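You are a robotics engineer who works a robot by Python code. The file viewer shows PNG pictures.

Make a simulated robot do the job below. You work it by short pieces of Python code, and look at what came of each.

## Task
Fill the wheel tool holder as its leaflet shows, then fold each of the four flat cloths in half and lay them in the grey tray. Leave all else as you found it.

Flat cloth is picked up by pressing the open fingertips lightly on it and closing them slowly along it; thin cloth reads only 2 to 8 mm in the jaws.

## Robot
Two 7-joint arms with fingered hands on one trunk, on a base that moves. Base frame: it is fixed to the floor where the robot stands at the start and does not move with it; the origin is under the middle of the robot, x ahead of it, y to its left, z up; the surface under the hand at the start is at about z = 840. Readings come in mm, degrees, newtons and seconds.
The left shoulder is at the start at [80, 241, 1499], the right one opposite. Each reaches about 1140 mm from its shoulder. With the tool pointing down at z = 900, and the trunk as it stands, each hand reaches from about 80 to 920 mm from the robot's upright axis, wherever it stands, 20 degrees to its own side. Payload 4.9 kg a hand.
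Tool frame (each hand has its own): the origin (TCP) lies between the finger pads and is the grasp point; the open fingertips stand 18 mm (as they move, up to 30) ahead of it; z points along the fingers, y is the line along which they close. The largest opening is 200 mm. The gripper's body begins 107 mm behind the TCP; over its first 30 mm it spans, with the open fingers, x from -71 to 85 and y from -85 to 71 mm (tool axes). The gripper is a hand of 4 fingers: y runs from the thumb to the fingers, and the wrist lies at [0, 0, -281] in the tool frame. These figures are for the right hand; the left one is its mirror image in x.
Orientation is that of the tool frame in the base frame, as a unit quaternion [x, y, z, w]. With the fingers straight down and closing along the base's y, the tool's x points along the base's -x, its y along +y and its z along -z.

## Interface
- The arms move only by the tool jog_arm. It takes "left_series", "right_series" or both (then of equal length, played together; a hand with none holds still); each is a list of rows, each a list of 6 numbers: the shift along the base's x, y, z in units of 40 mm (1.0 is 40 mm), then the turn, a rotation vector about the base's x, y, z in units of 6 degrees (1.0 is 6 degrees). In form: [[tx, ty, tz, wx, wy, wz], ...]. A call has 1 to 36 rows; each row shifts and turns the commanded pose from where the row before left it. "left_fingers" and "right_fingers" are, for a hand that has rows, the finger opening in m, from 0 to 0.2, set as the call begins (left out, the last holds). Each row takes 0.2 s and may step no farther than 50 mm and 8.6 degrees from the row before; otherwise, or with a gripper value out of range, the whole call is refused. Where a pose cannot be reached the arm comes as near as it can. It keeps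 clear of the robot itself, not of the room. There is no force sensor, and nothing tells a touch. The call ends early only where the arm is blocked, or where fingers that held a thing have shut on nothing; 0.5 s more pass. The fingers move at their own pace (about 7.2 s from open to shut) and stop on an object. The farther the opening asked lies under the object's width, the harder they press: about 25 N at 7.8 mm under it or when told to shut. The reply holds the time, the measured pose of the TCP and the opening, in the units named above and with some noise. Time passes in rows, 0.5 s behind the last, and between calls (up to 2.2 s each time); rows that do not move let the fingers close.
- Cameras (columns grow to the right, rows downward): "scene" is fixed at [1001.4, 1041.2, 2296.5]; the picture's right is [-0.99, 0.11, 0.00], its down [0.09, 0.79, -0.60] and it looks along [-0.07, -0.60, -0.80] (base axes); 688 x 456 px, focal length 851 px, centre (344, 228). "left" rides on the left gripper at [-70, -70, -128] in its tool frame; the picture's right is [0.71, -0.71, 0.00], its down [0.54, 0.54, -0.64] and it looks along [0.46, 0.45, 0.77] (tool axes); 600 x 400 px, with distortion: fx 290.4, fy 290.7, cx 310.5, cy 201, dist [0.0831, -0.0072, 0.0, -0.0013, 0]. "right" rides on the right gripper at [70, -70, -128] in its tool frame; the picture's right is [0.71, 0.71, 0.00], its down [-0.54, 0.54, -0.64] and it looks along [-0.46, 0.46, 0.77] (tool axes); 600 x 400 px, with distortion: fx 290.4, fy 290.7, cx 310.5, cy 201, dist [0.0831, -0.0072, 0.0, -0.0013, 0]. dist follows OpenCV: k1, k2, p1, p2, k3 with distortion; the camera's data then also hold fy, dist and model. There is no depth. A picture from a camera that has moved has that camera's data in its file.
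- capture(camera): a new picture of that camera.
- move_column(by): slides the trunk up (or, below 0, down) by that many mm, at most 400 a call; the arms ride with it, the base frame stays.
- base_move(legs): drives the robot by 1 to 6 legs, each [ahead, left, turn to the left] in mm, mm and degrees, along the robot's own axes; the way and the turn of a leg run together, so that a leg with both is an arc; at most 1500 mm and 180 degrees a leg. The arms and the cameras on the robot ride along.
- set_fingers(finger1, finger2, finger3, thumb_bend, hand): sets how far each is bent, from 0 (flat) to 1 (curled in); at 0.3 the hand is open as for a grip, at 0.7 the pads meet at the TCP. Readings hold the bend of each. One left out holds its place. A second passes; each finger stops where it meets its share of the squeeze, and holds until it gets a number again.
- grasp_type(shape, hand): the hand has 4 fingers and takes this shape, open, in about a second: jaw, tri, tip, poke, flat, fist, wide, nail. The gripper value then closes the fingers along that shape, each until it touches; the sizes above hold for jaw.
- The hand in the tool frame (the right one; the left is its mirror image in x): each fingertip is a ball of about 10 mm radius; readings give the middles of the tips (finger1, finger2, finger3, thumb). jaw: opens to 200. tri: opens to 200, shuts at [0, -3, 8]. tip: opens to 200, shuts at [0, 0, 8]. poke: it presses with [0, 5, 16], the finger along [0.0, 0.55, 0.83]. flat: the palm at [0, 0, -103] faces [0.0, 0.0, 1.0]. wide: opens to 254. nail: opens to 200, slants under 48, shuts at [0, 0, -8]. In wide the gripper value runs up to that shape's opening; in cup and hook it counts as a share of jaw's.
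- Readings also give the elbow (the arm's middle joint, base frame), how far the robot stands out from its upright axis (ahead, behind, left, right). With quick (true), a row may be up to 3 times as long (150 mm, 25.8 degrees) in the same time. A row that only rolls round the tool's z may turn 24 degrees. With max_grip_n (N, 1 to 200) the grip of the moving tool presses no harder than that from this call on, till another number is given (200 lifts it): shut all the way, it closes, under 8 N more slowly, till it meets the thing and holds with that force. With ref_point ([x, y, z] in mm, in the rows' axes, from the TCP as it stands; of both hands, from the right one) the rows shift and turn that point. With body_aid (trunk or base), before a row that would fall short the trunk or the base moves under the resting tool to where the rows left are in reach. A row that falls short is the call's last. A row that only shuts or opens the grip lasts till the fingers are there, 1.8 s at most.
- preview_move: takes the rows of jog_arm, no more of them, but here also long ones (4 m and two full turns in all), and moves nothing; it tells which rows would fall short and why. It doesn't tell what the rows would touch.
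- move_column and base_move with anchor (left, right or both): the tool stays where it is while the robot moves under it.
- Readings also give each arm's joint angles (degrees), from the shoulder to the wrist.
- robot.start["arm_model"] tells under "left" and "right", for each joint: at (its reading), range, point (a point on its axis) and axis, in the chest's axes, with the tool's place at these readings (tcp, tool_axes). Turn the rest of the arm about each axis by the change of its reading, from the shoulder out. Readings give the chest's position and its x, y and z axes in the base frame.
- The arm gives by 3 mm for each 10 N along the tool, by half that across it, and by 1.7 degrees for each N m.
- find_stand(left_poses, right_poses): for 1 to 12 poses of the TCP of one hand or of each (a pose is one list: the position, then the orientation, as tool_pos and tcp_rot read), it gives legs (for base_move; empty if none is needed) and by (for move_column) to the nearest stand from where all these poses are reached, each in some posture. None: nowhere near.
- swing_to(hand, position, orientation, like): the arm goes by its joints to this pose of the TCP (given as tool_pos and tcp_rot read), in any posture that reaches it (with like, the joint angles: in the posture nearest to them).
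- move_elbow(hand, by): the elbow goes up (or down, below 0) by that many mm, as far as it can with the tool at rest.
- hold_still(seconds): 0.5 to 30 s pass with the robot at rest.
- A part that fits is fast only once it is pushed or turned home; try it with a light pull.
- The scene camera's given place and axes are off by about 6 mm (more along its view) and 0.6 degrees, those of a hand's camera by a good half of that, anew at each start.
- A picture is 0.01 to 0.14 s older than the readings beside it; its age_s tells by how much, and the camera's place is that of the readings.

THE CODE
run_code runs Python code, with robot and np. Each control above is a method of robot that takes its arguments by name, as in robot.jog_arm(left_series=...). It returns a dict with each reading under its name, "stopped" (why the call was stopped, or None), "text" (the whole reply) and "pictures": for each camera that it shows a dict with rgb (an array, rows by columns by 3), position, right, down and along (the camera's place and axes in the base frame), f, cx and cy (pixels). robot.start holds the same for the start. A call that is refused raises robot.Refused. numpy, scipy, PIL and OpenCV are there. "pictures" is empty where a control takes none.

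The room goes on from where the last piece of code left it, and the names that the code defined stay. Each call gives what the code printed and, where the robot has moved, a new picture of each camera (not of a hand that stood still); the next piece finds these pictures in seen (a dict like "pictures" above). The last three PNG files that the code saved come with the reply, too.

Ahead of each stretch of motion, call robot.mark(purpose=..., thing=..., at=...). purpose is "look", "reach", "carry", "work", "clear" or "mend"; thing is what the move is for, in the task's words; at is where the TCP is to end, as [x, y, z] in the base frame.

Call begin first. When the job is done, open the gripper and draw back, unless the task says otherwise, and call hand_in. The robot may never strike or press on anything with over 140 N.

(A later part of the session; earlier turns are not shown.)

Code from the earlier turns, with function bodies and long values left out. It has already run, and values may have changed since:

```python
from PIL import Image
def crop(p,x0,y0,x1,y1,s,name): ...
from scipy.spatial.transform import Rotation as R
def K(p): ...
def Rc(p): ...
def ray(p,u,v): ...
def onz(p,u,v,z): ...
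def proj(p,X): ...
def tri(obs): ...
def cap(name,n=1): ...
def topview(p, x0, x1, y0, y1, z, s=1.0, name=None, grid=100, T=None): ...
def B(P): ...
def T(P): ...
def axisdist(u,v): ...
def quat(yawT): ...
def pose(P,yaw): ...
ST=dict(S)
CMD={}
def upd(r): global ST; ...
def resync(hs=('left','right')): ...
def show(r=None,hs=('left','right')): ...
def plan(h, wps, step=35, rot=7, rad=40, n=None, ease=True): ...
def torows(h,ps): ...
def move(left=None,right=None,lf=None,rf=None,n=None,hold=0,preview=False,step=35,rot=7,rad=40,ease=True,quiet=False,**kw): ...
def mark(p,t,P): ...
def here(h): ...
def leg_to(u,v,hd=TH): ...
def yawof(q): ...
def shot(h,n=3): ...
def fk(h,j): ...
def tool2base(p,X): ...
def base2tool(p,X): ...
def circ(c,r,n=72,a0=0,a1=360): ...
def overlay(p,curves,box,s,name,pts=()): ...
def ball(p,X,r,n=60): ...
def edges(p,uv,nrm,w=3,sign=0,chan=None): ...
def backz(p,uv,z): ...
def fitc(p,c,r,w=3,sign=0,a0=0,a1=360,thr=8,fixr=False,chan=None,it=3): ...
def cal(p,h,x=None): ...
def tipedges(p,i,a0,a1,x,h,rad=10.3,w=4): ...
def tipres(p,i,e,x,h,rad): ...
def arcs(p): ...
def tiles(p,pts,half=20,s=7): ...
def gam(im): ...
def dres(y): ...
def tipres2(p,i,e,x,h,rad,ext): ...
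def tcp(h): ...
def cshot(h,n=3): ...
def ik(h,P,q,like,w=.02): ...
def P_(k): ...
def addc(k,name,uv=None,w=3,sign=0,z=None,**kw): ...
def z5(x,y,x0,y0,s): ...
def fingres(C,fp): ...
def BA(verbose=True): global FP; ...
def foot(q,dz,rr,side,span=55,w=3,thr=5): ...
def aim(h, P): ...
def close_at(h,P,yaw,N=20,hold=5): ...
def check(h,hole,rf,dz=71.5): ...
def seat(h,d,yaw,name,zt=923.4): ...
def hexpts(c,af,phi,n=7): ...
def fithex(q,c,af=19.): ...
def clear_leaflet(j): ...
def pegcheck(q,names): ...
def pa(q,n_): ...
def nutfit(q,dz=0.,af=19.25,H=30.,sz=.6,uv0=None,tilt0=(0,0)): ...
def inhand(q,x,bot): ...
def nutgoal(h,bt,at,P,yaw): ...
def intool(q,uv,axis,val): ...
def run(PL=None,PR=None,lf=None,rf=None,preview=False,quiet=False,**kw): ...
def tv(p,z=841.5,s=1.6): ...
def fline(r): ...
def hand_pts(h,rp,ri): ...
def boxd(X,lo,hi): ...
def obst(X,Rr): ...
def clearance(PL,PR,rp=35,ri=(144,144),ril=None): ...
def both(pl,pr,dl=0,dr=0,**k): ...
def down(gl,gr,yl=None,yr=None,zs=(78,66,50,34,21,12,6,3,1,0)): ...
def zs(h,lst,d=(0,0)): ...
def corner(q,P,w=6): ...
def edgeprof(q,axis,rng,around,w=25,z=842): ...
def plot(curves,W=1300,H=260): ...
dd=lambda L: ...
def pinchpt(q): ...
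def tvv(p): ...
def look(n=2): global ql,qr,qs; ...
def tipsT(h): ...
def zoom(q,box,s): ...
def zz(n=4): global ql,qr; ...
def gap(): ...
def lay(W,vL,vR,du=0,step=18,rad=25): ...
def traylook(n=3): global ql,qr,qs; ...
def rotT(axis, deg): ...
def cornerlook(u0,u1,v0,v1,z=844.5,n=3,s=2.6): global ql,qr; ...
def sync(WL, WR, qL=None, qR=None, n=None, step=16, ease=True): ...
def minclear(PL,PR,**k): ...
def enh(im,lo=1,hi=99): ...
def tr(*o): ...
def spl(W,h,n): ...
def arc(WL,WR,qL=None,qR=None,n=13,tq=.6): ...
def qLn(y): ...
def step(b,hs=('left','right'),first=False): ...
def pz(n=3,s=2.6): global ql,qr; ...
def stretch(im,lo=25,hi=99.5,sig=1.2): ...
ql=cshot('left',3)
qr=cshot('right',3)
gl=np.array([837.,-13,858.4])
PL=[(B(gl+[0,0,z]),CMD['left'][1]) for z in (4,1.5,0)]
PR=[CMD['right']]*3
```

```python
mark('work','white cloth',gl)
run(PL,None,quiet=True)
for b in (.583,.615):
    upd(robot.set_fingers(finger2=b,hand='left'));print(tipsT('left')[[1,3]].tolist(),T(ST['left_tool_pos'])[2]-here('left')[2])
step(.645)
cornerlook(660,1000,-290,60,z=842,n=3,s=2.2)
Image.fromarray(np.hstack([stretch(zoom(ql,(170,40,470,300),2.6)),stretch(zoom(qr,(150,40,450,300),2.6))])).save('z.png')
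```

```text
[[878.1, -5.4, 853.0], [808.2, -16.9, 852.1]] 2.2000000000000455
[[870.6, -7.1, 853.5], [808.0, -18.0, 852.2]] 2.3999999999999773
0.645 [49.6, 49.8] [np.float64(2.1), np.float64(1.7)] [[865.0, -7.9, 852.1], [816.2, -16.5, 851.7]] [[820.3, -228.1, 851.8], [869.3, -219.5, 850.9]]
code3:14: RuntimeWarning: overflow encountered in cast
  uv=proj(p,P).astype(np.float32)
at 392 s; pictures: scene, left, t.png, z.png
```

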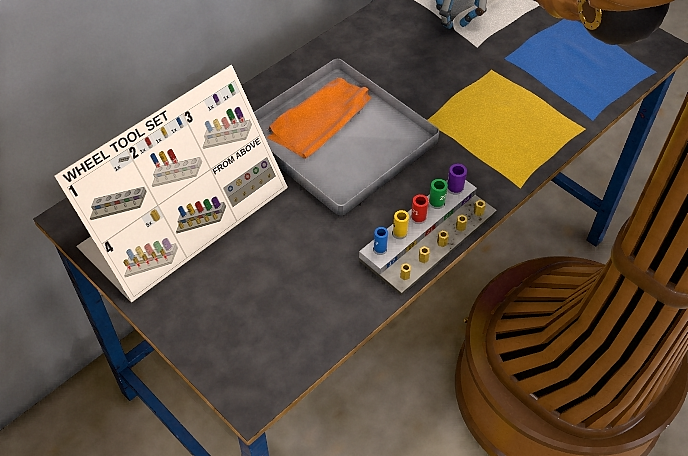

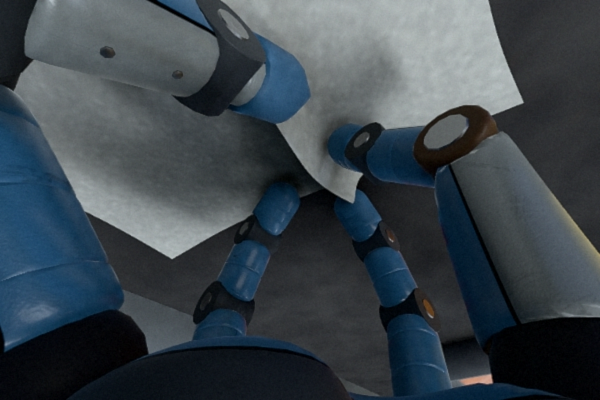

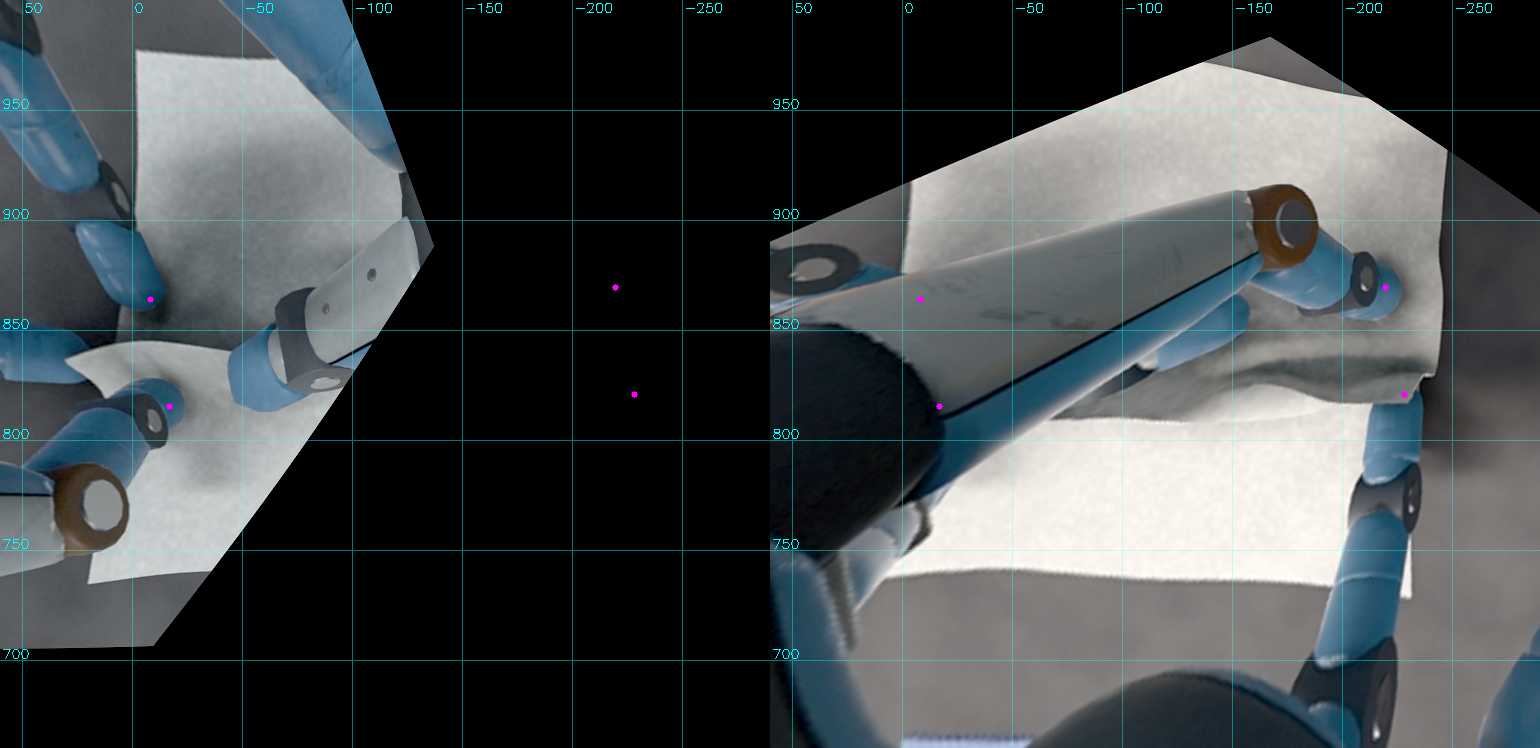

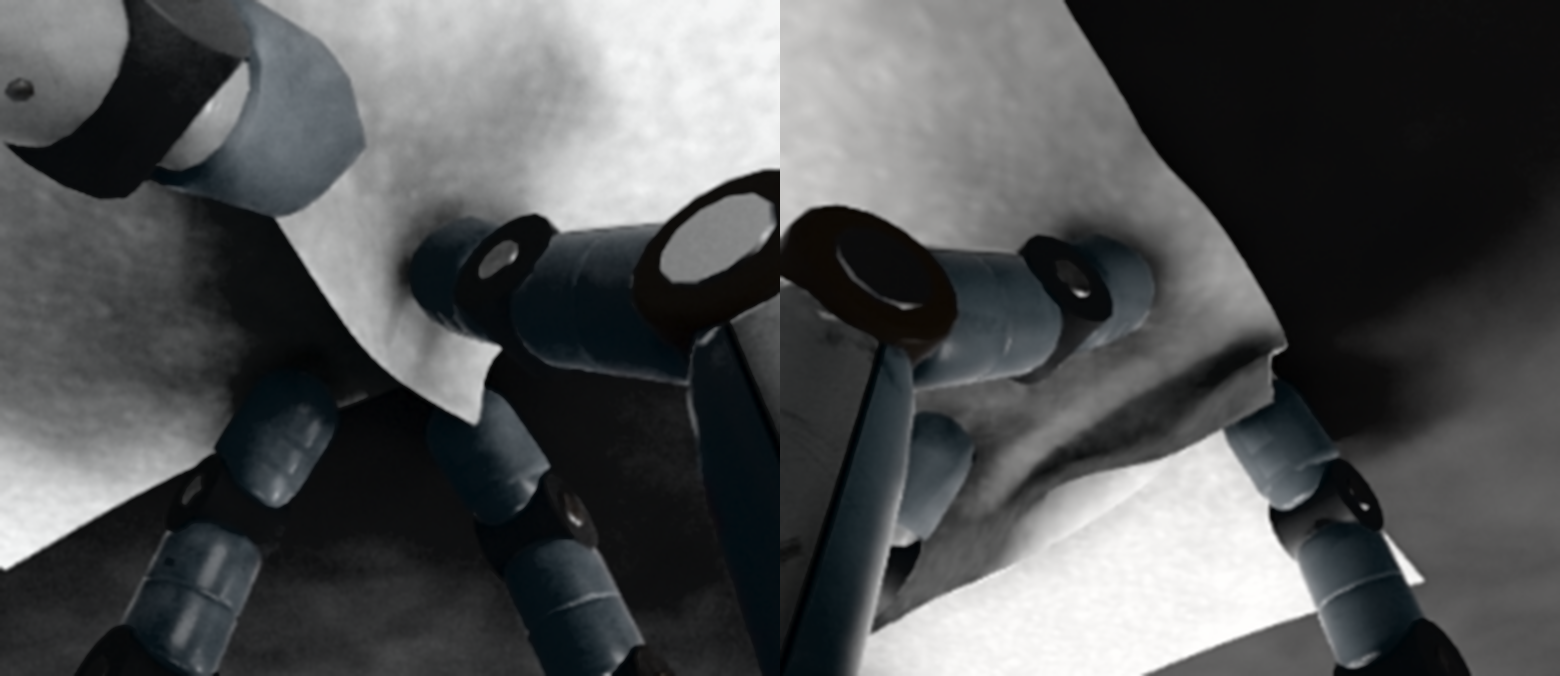

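```python
def qL2(y,a=5.5,b=0):
    q=quat(y);ax=q.apply([0,1,0]);ax=ax*np.sign(ax@(B(np.array([1.,0,0]))-B(np.zeros(3))))
    bx=np.cross([0,0,1],ax)
    return R.from_rotvec(bx*np.radians(b))*R.from_rotvec(ax*np.radians(a))*q
for q in (qLn(-80),qL2(-80),qL2(-80,5.5,.3),R.from_quat(ST['left_tcp_rot'])):
    print(np.round(q.apply([[0,32,8],[0,-32,8],[32,0,8]])[:,2],2))
mark('mend','white cloth',here('left'))
run([(B(here('left')+[0,0,.3]),qL2(-80,5.5,.2))],None,quiet=True)
print(tipsT('left'))
upd(robot.set_fingers(finger2=.555,thumb_bend=.555,hand='left'))
upd(robot.set_fingers(finger2=.53,thumb_bend=.53,hand='right'))
print(tipsT('left'),tipsT('right'),gap());show()
cornerlook(660,1020,-290,60,z=842,n=3,s=2.2)
Image.fromarray(np.hstack([stretch(zoom(ql,(170,40,470,300),2.6)),stretch(zoom(qr,(150,40,450,300),2.6))])).save('z.png')
```

```text
[-7.4 -8.5 -4.9]
[-8.  -8.  -4.9]
[-8.1 -7.8 -4.9]
[-7.5 -8.4 -5. ]
[[ 867.7 -161.2  863.8]
 [ 865.4   -7.9  852.4]
 [ 835.6   19.3  855.5]
 [ 814.9  -17.2  851.9]]
[[ 866.7 -161.6  864.3]
 [ 885.3   -4.6  851.5]
 [ 834.7   18.9  855.8]
 [ 792.3  -21.6  851.4]] [[ 869.5 -374.6  878.9]
 [ 803.4 -231.3  851.2]
 [ 815.3  -72.7  879.6]
 [ 891.4 -215.3  850.9]] [94.5, 89.4]
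left T [840.  -13.4 860.4] cmd [837.  -13.  858.7] yaw/tilt [-79.9   5.2] open 144.4 elbow [ 589.4  247.6 1315. ] j [-20.5, 66.6, -97.8, 31.4, 81.0, -70.6, 66.1]
   tips [[-149.6, 0.3, -17.5], [-0.1, 46.1, 9.1], [32.2, 0.4, 7.5], [-0.5, -48.4, 8.8]] [0.0, 0.55, 0.61, 0.55]
right T [ 842.6 -223.8  859. ] cmd [ 843.  -224.5  858.2] yaw/tilt [100.2   0.1] open 148.3 elbow [ 514.1 -363.6 1362. ] j [51.6, 74.8, -118.6, 75.6, 80.4, -58.9, -159.6]
   tips [[153.2, 0.1, -19.8], [0.4, 39.9, 7.7], [-153.6, 0.2, -20.7], [0.2, -49.5, 8.2]] [0.0, 0.58, 0.0, 0.53]
at 395 s; pictures: scene, right, left, t.png, z.png
```

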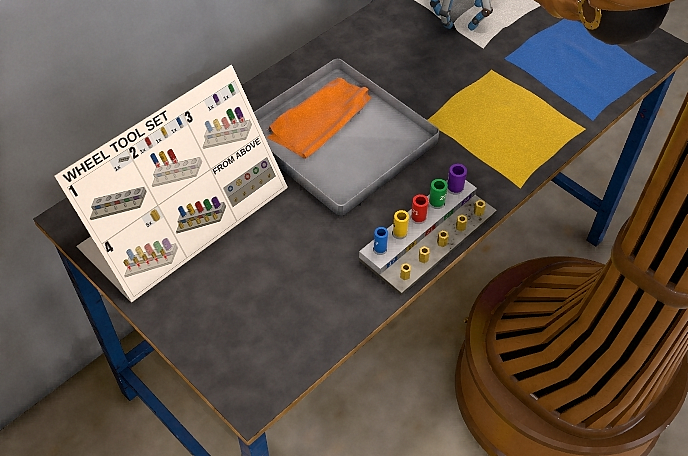

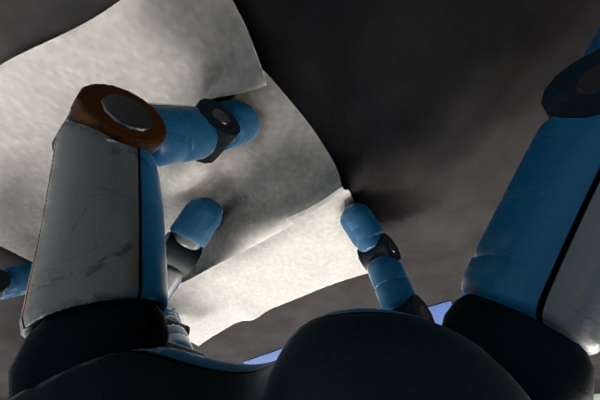

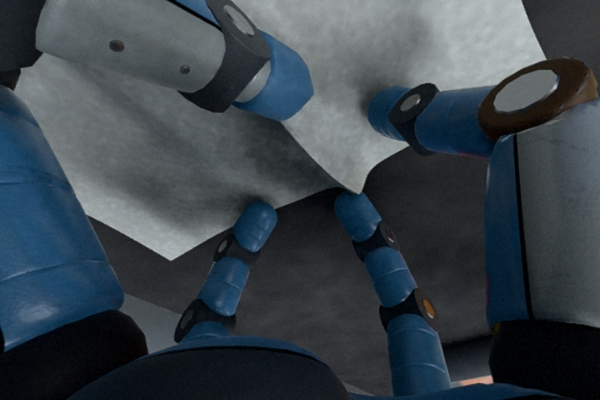

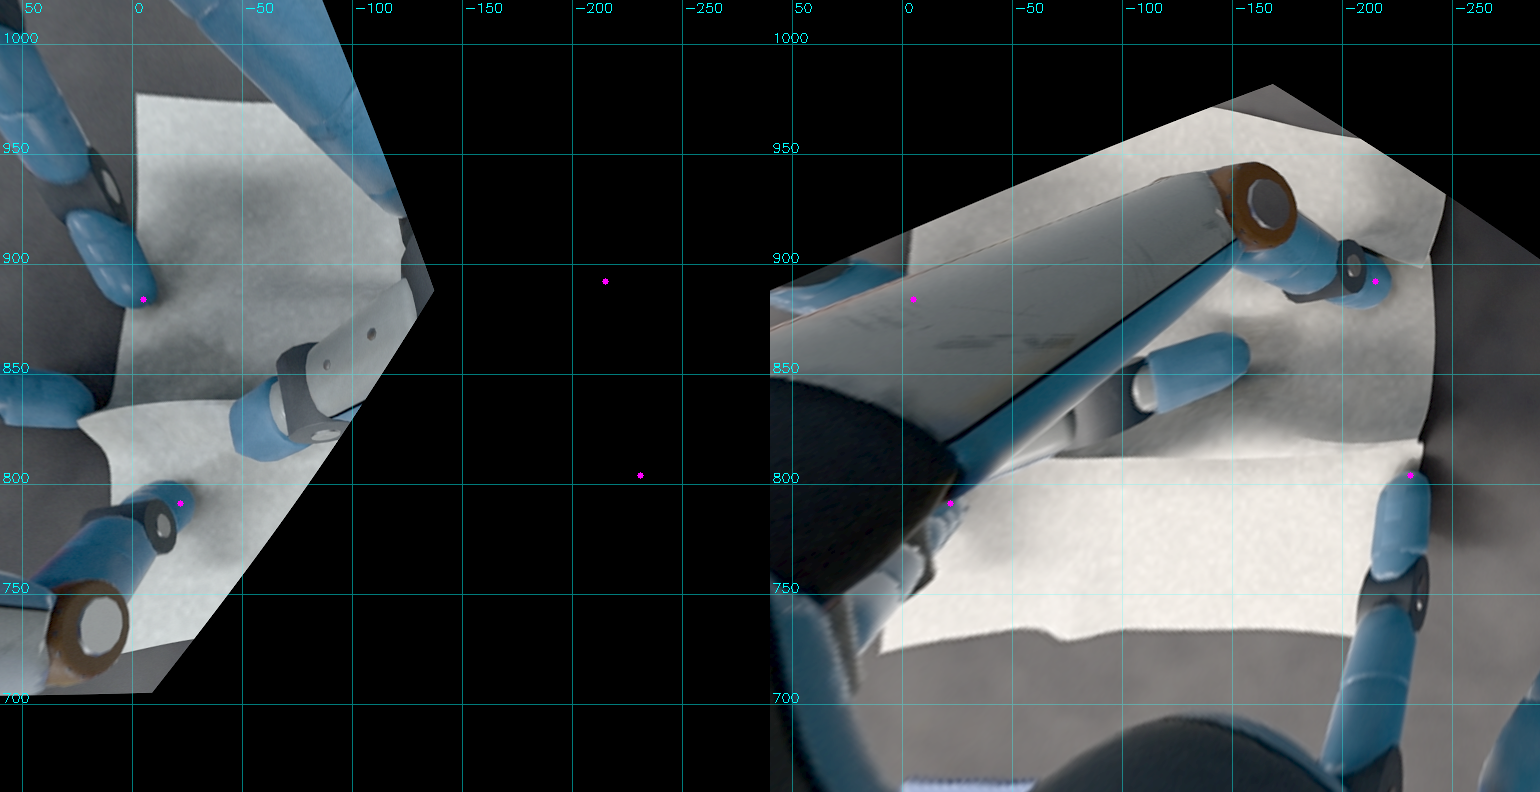

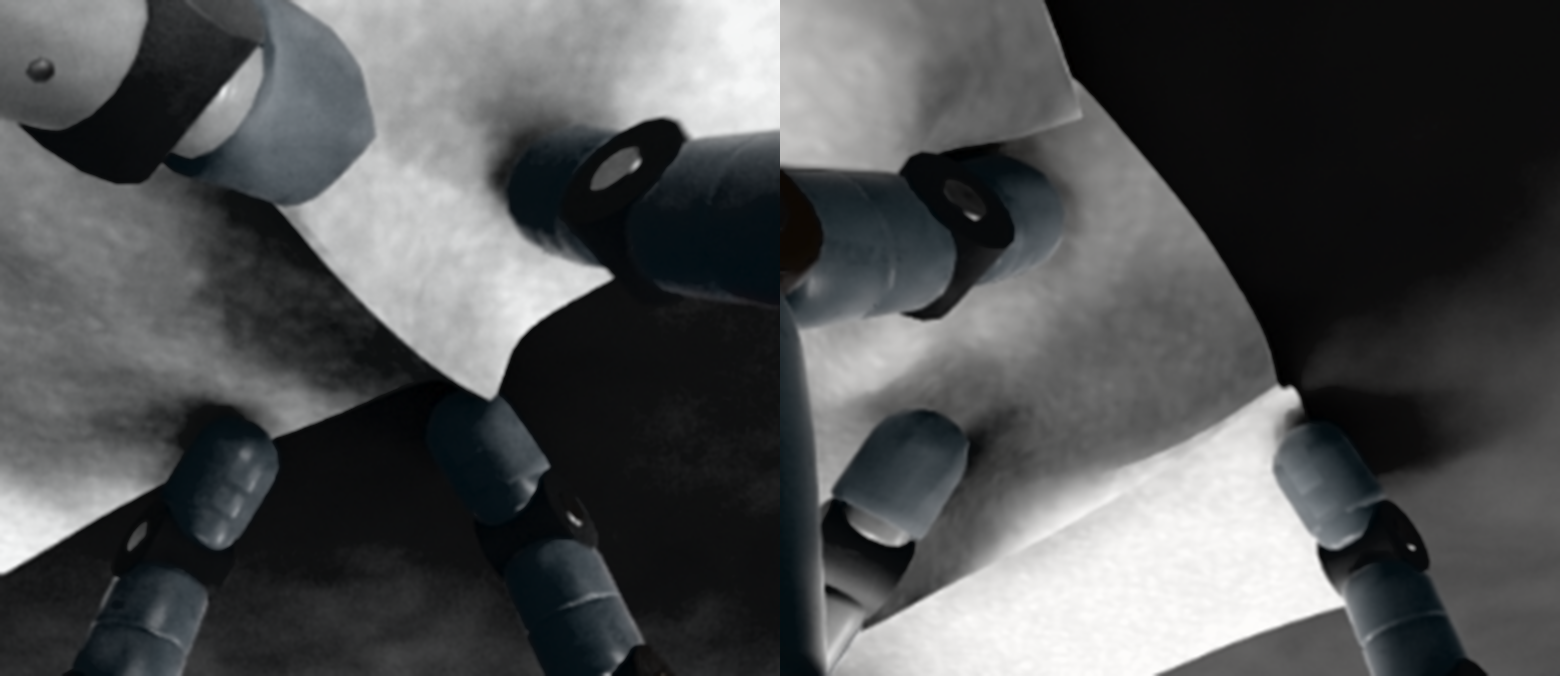

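```python
gl=np.array([830.5,-7,858.7]);gr=np.array([833.,-226.5,858.4])
mark('reach','white cloth',gl)
PL=[(B(here('left')+[0,0,5]),CMD['left'][1]),(B((here('left')+gl)/2+[0,0,7]),CMD['left'][1]),(B(gl+[0,0,7]),CMD['left'][1])]
PR=[(B(here('right')+[0,0,5]),CMD['right'][1]),(B((here('right')+gr)/2+[0,0,7]),CMD['right'][1]),(B(gr+[0,0,7]),CMD['right'][1])]
print(minclear(PL,PR,rp=50,ril=(33,150)))
run(PL,PR,quiet=True)
upd(robot.set_fingers(finger2=.628,thumb_bend=.628,hand='left'))
upd(robot.set_fingers(finger2=.638,thumb_bend=.638,hand='right'))
print(tipsT('left'),tipsT('right'),gap());show()
cornerlook(660,1020,-290,60,z=842,n=3,s=2.2)
Image.fromarray(np.hstack([stretch(zoom(ql,(170,40,470,300),2.6)),stretch(zoom(qr,(150,40,450,300),2.6))])).save('z.png')
```

```text
{'hands': (7, 0)}
7
[[ 859.4 -155.2  868.8]
 [ 862.6   -1.   857.1]
 [ 827.6   25.4  861. ]
 [ 802.8  -11.2  857.3]] [[ 859.7 -376.8  885.3]
 [ 798.8 -232.2  856.3]
 [ 805.5  -74.9  886.2]
 [ 860.1 -221.6  857.2]] [60.6, 62.2]
left T [832.9  -6.9 865.4] cmd [830.5  -7.  865.7] yaw/tilt [-80.    5.4] open 139.8 elbow [ 602.4  269.2 1322. ] j [-17.1, 67.8, -101.2, 38.0, 82.2, -70.7, 69.5]
   tips [[-149.6, 0.3, -17.5], [-0.1, 30.3, 8.2], [32.2, 0.4, 7.5], [0.3, -30.3, 8.3]] [0.0, 0.62, 0.61, 0.62]
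right T [ 832.8 -226.   865.5] cmd [ 833.  -226.5  865.4] yaw/tilt [100.2   0. ] open 143.1 elbow [ 506.7 -373.1 1367. ] j [53.1, 75.6, -118.9, 78.4, 79.7, -59.3, -158.3]
   tips [[153.2, 0.1, -19.8], [0.1, 34.5, 9.2], [-153.6, 0.2, -20.7], [0.5, -27.7, 8.3]] [0.0, 0.59, 0.0, 0.63]
at 399 s; pictures: scene, right, left, t.png, z.png
```

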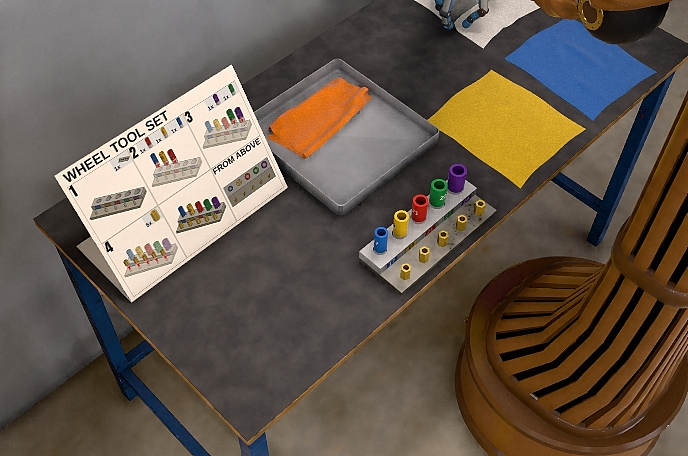

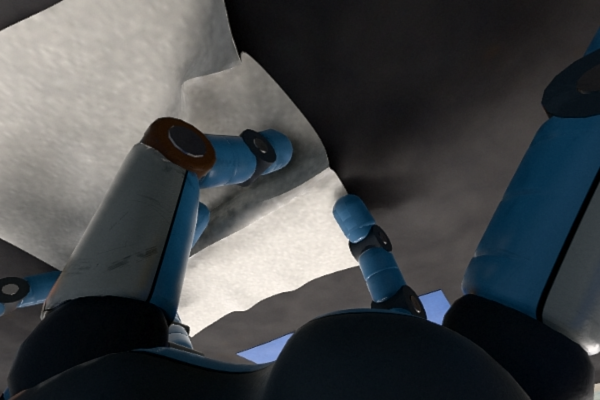

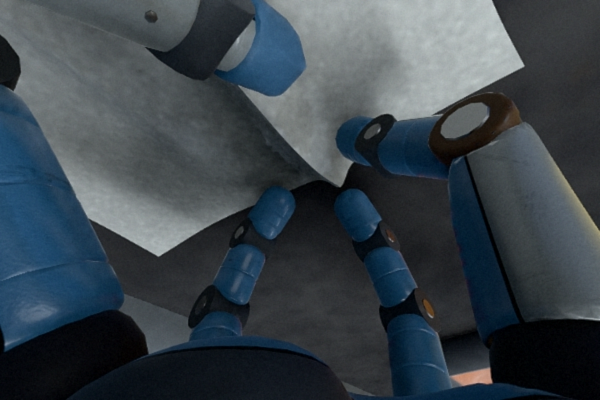

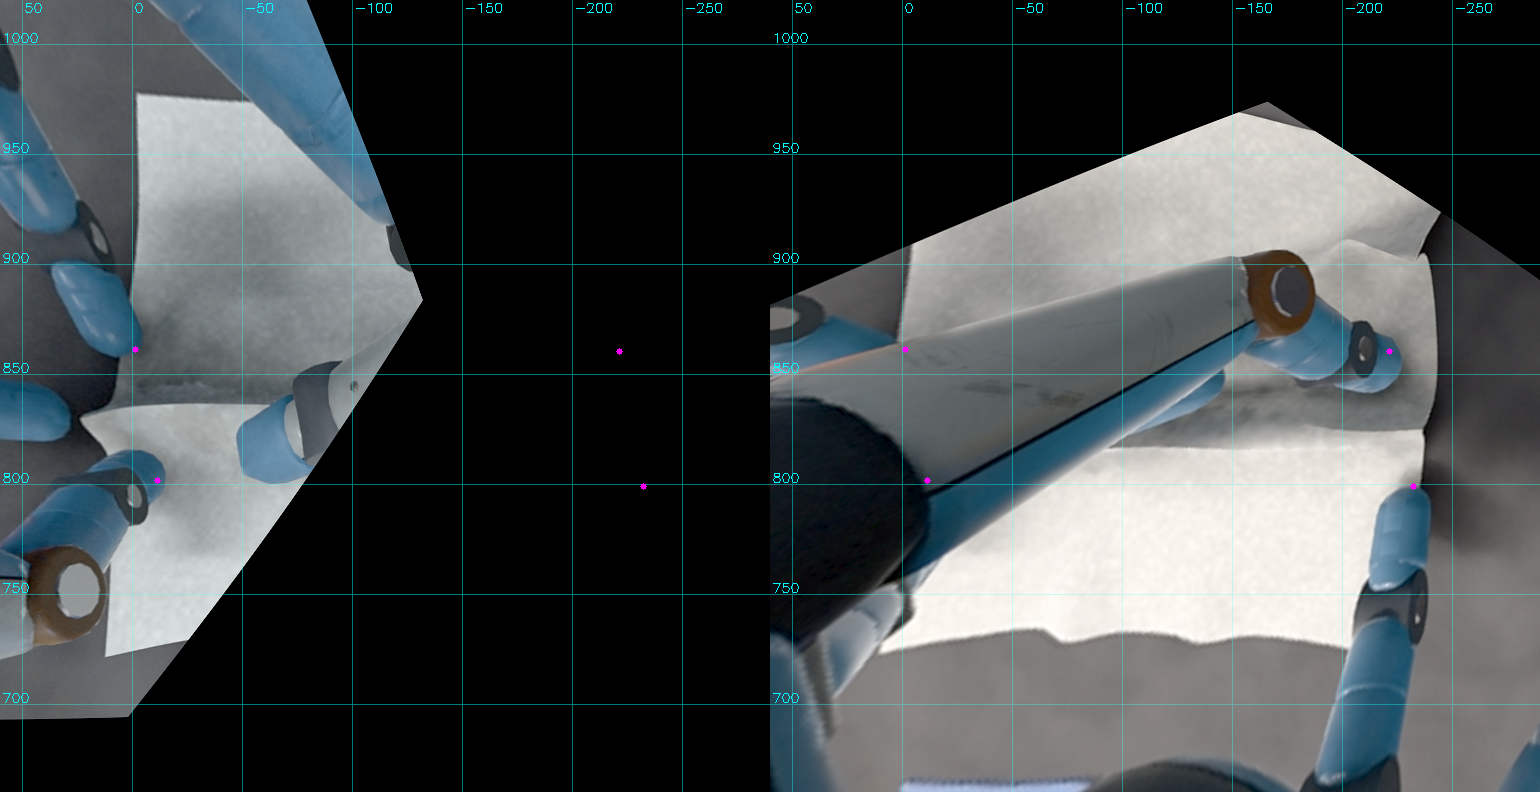

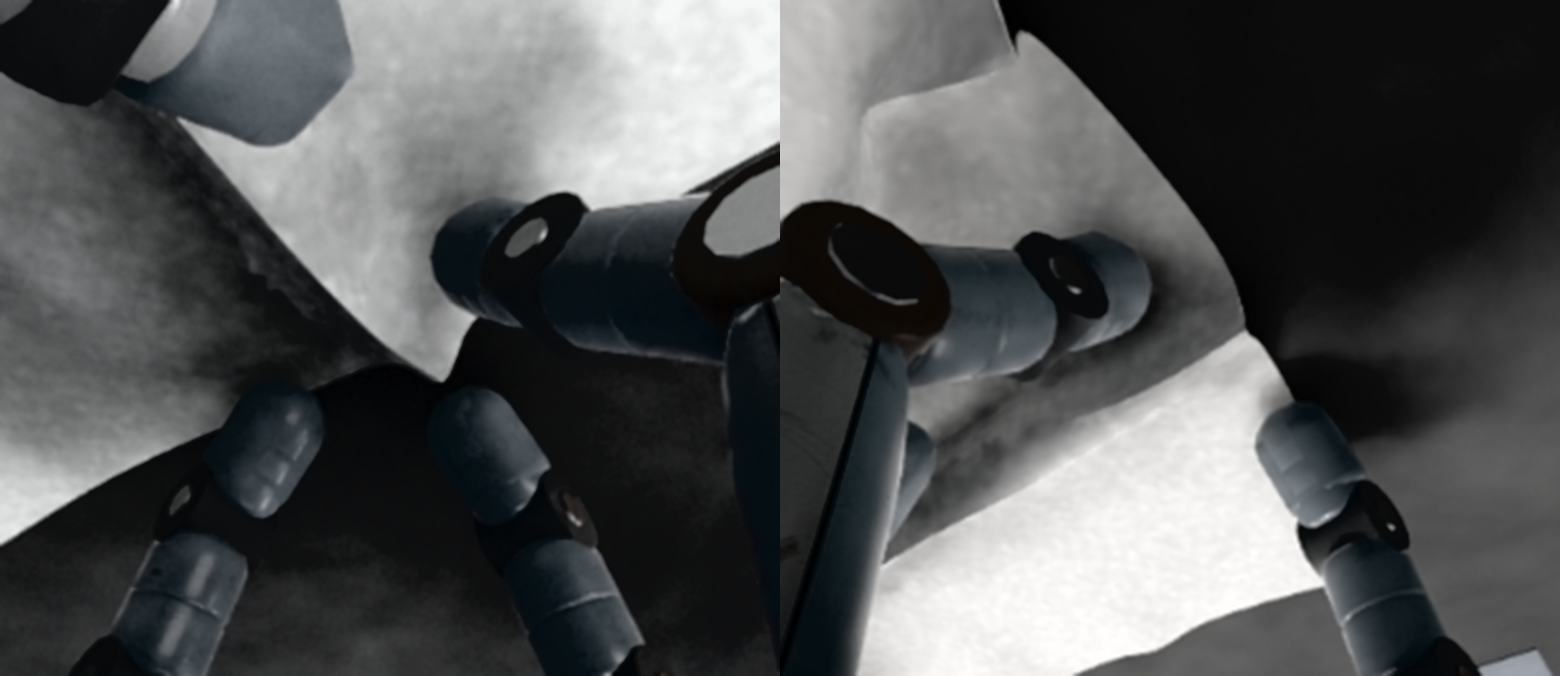

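```python
gl=np.array([830.5,-9.5,858.7]);gr=np.array([834.,-224.5,858.5])
PL=[(B(gl+[0,0,z]),CMD['left'][1]) for z in (5,2,0)];PR=[(B(gr+[0,0,z]),CMD['right'][1]) for z in (5,2,0)]
print(minclear(PL,PR,ril=(33,150)))
run(PL,PR,quiet=True)
print(tipsT('left')[[1,3]],tipsT('right')[[1,3]],gap(),[np.round(T(ST[h+'_tool_pos'])[2]-here(h)[2],1) for h in('left','right')])
mark('work','white cloth',gl)
step(.662)
cornerlook(660,1020,-290,60,z=842,n=3,s=2.2)
Image.fromarray(np.hstack([stretch(zoom(ql,(170,40,470,300),2.6)),stretch(zoom(qr,(150,40,450,300),2.6))])).save('z.png')
```

```text
{'hands': (10, 0)}
10
[[862.2  -4.7 851.8]
 [802.6 -14.1 851.6]] [[ 806.3 -230.1  852.5]
 [ 860.3 -220.3  851.6]] [60.4, 54.9] [np.float64(1.1), np.float64(1.5)]
0.662 [45.0, 41.2] [np.float64(2.2), np.float64(1.9)] [[850.5, -6.4, 853.3], [806.0, -13.1, 852.0]] [[810.1, -228.0, 851.7], [850.8, -221.2, 850.9]]
at 402 s; pictures: scene, right, left, t.png, z.png
```

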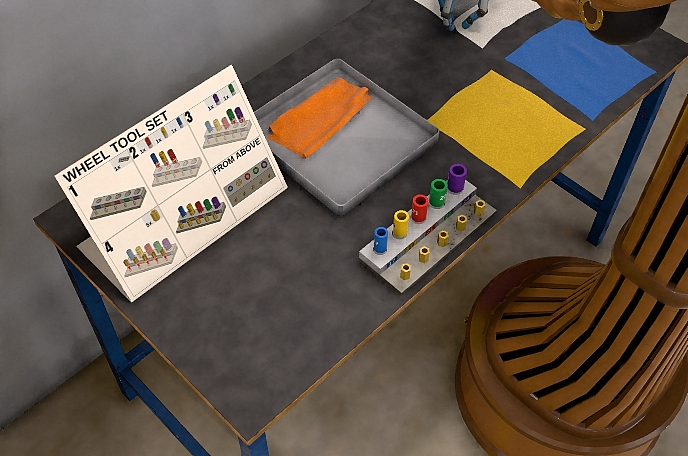

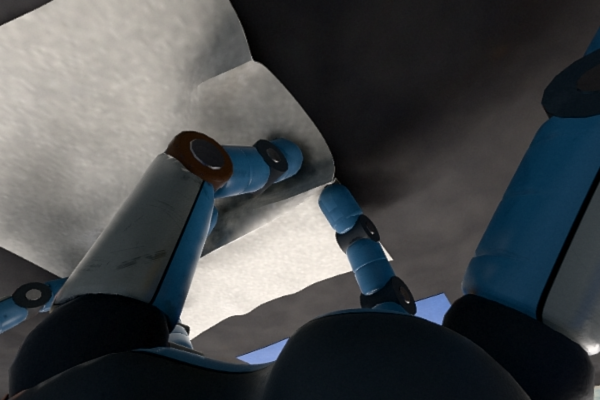

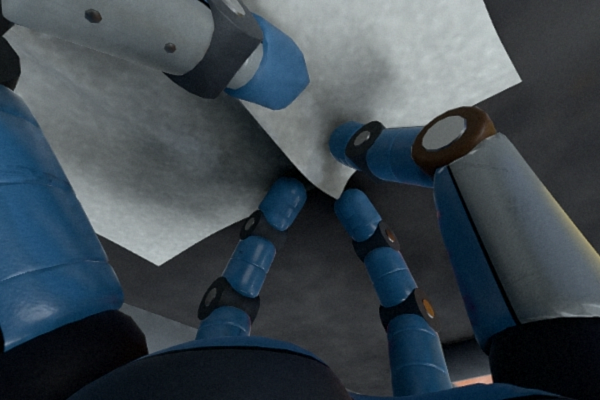

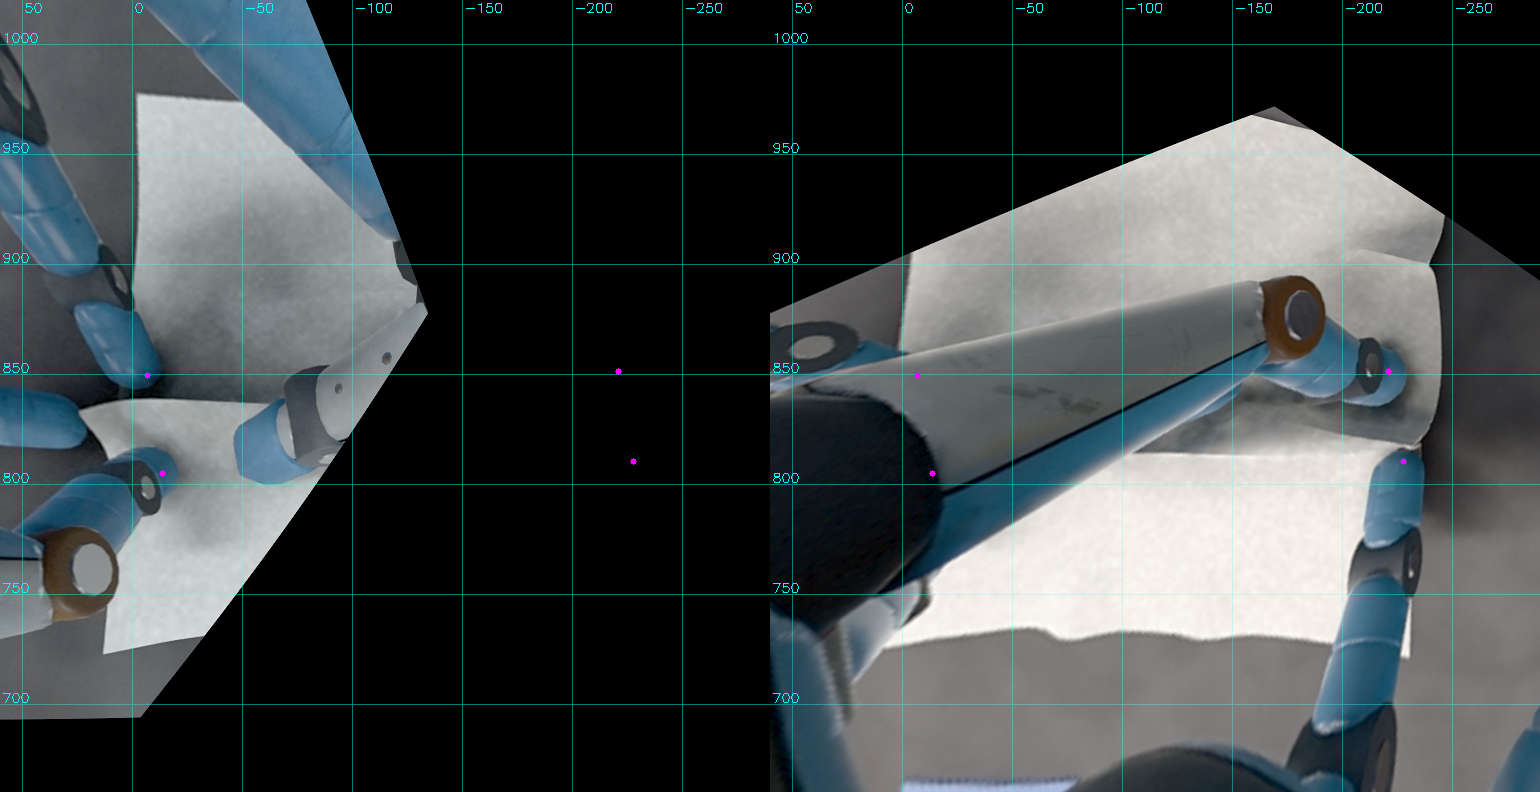

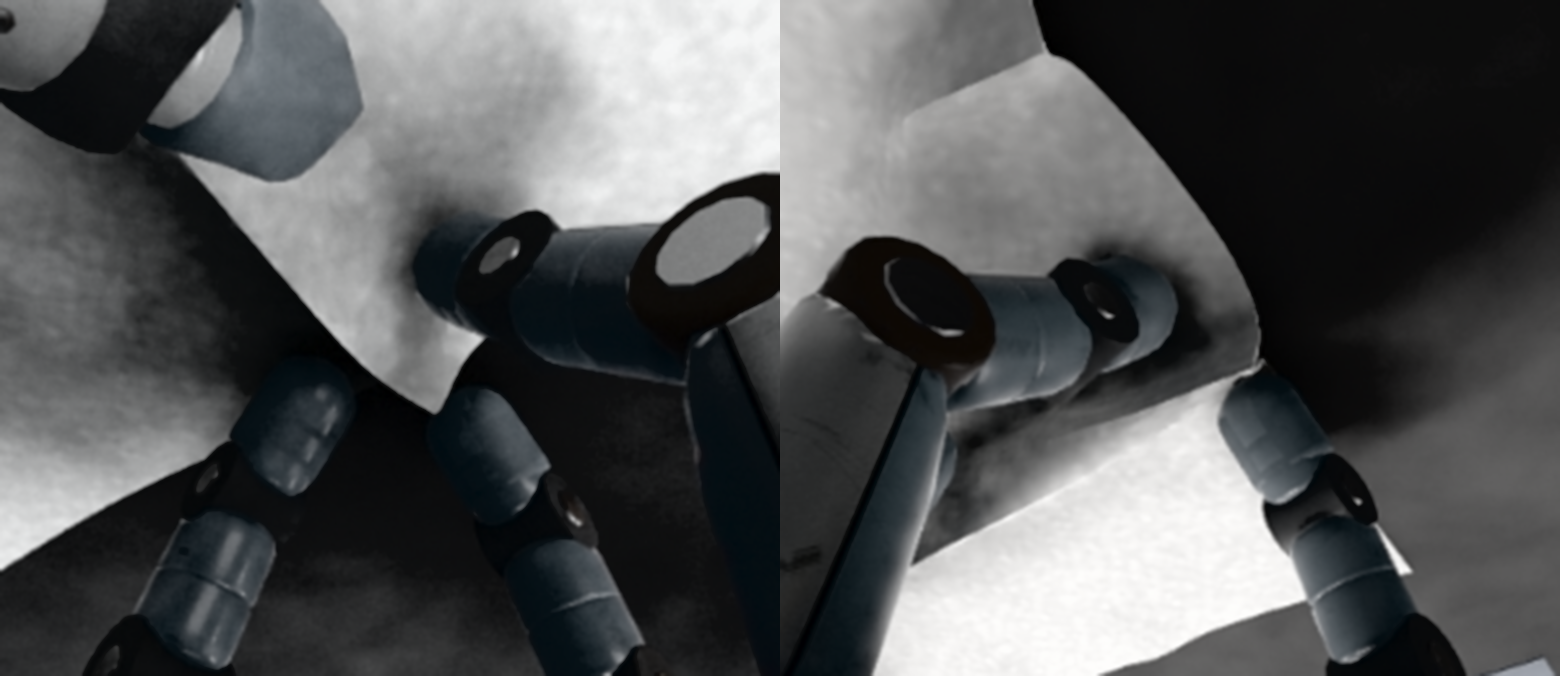

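```python
step(.69)
cornerlook(660,1020,-290,60,z=842,n=3,s=2.2)
Image.fromarray(np.hstack([stretch(zoom(ql,(200,70,420,270),3.4)),stretch(zoom(qr,(190,70,410,270),3.4))])).save('z.png')
```

```text
0.69 [22.6, 31.7] [np.float64(1.3), np.float64(3.7)] [[843.6, -6.7, 851.9], [821.3, -10.6, 851.4]] [[812.4, -228.9, 851.9], [843.3, -222.3, 854.7]]
at 405 s; pictures: scene, t.png, z.png
```

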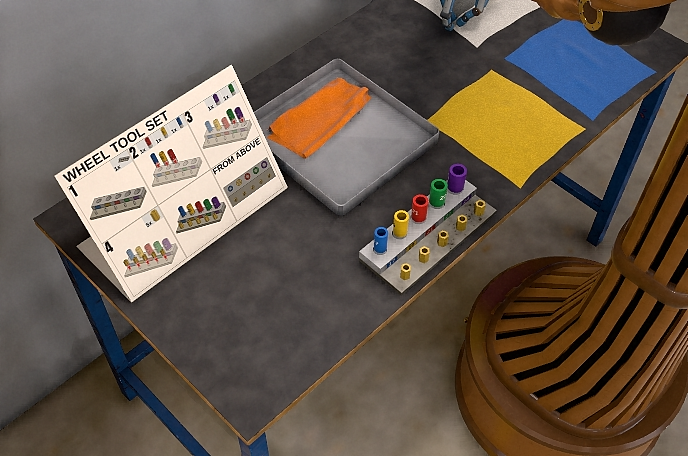

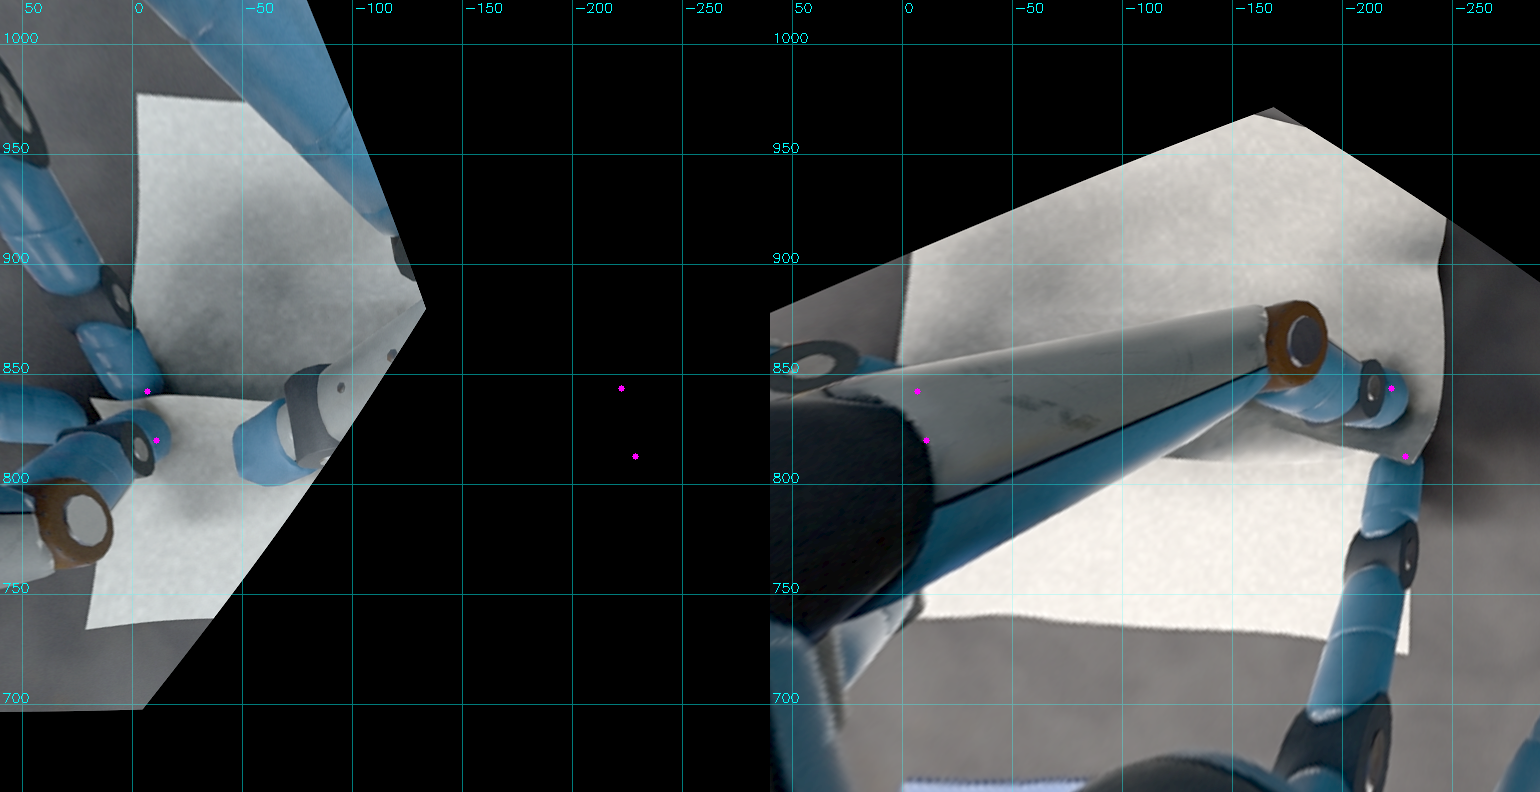

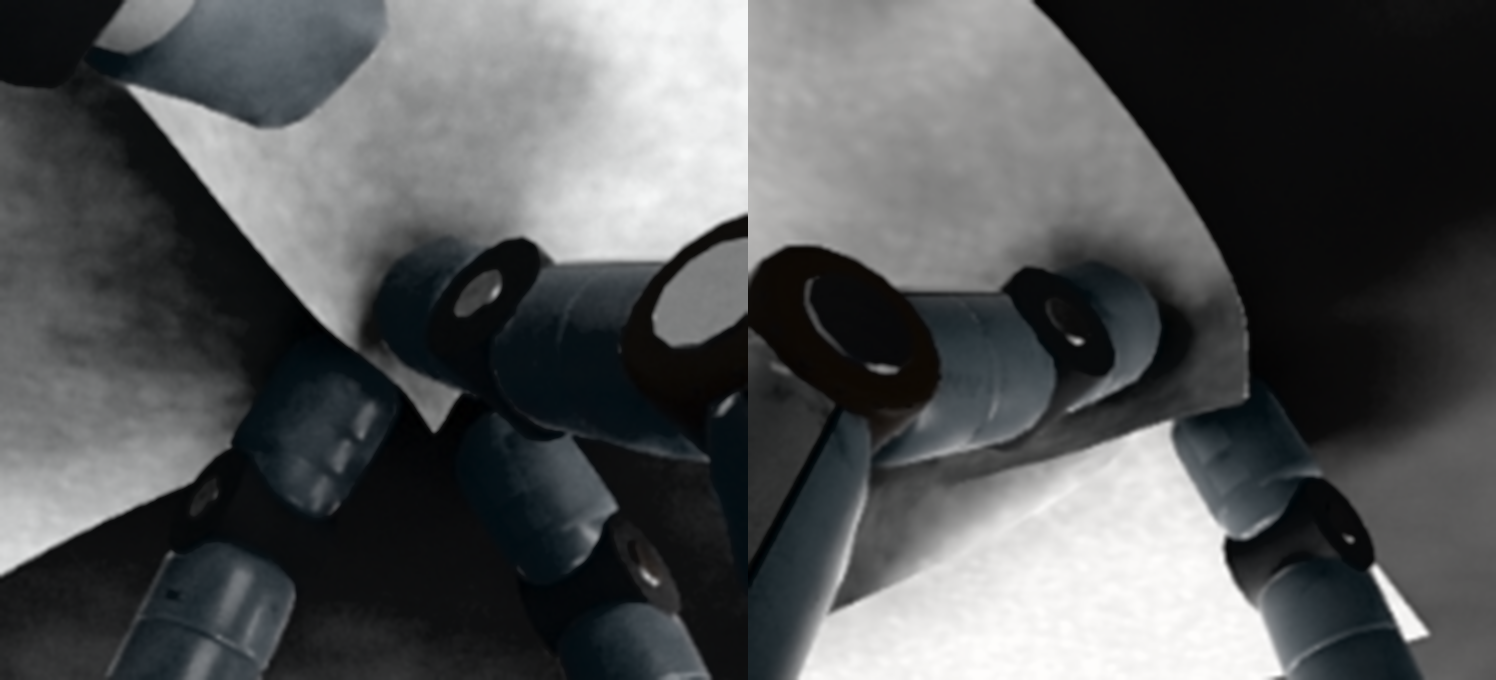

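```python
step(.77)
show()
Image.fromarray(np.hstack([stretch(zoom(cshot('left'),(200,70,420,270),3.4)),stretch(zoom(cshot('right'),(190,70,410,270),3.4))])).save('z.png')
```

```text
0.77 [18.5, 19.7] [np.float64(0.3), np.float64(1.7)] [[844.1, -6.7, 851.4], [826.0, -9.3, 853.8]] [[820.5, -227.1, 851.3], [839.4, -223.6, 855.5]]
left T [832.9  -9.1 859. ] cmd [830.5  -9.5 858.7] yaw/tilt [-80.    5.4] open 136.8 elbow [ 597.1  260.7 1317. ] j [-18.5, 67.2, -100.6, 35.4, 82.4, -70.3, 68.2]
   tips [[-149.6, 0.3, -17.5], [-0.3, 11.5, 7.6], [32.2, 0.4, 7.5], [0.5, -6.8, 5.3]] [0.0, 0.7, 0.61, 0.69]
right T [ 834.2 -224.4  860.2] cmd [ 834.  -224.5  858.5] yaw/tilt [100.2   0.1] open 140.3 elbow [ 511.2 -369.  1366. ] j [52.3, 75.6, -119.6, 77.4, 80.4, -58.5, -158.5]
   tips [[153.2, 0.1, -19.8], [0.2, 13.9, 8.9], [-153.6, 0.2, -20.7], [0.1, -5.3, 4.7]] [0.0, 0.68, 0.0, 0.69]
at 407 s; pictures: scene, z.png
```

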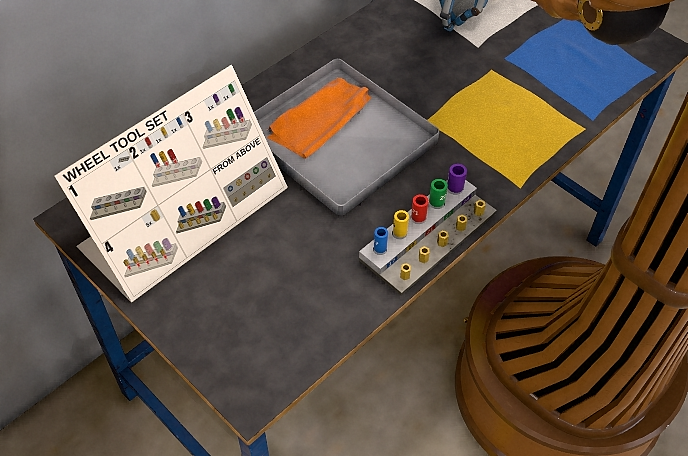

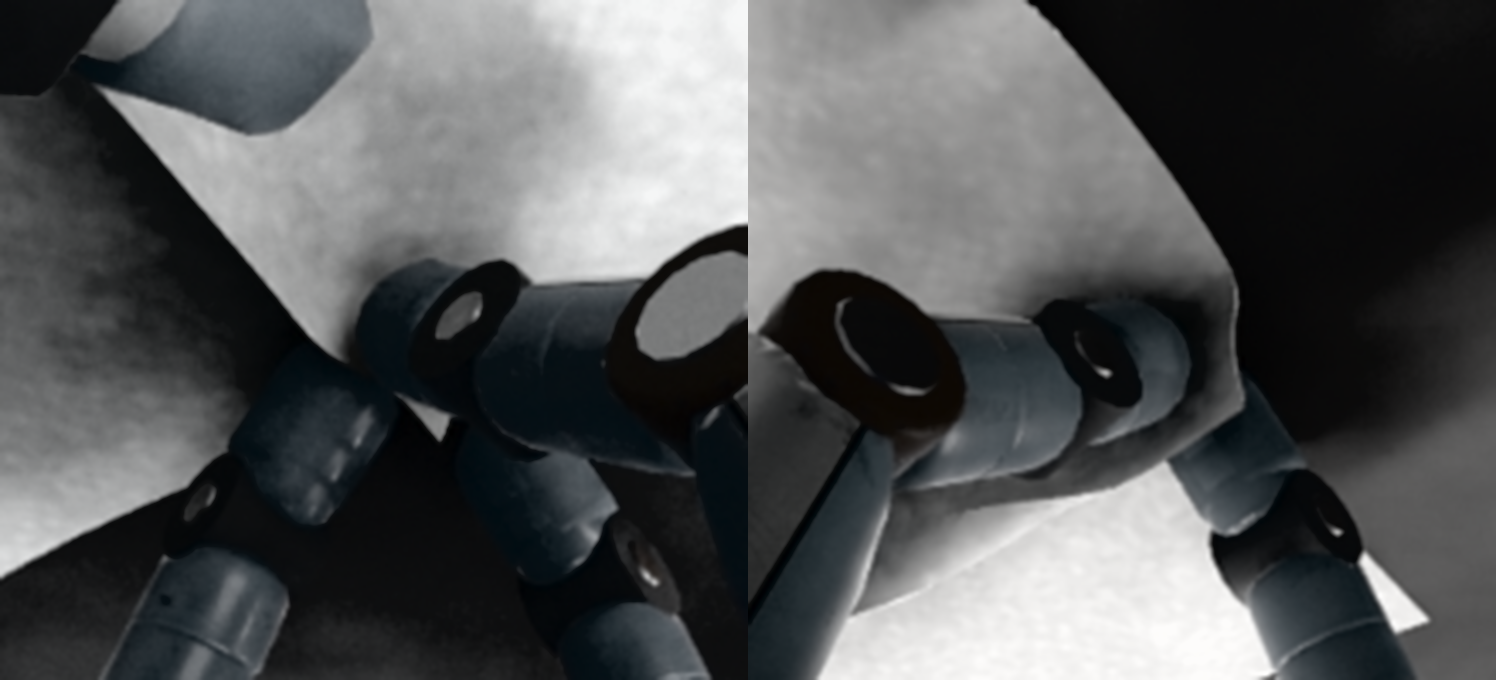

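```python
mark('carry','white cloth',here('left')+[0,0,190])
zl=[3,8,16,28,45,66,90,115,140,162,178,187,190]
run(zs('left',zl),zs('right',zl))
print(gap())
qs=cshot('scene',3);ql=cshot('left',3);qr=cshot('right',3)
Image.fromarray(np.hstack([gam(ql['rgb']),gam(qr['rgb'])])).resize((1800,600),Image.LANCZOS).save('h.png')
```

```text
t 410.3 stopped None
left T [ 832.2   -8.5 1049. ] cmd [ 830.5   -9.5 1048.7] yaw/tilt [-80.    5.4] open 136.8 elbow [ 653.5  334.6 1421. ] j [-7.1, 81.0, -98.8, 61.8, 85.0, -83.1, 80.2]
   tips [[-149.6, 0.3, -17.5], [-0.3, 11.5, 7.6], [32.2, 0.4, 7.5], [0.5, -6.8, 5.3]] [0.0, 0.7, 0.61, 0.69]
right T [ 834.  -225.2 1048.7] cmd [ 834.  -224.5 1048.5] yaw/tilt [100.2   0. ] open 140.3 elbow [ 489.4 -411.5 1483. ] j [58.1, 90.2, -111.1, 93.5, 88.5, -68.8, -154.5]
   tips [[153.2, 0.1, -19.8], [0.2, 13.9, 8.9], [-153.6, 0.2, -20.7], [0.1, -5.3, 4.7]] [0.0, 0.68, 0.0, 0.69]
[18.5, 19.7]
at 411 s; pictures: scene, right, left, h.png
```

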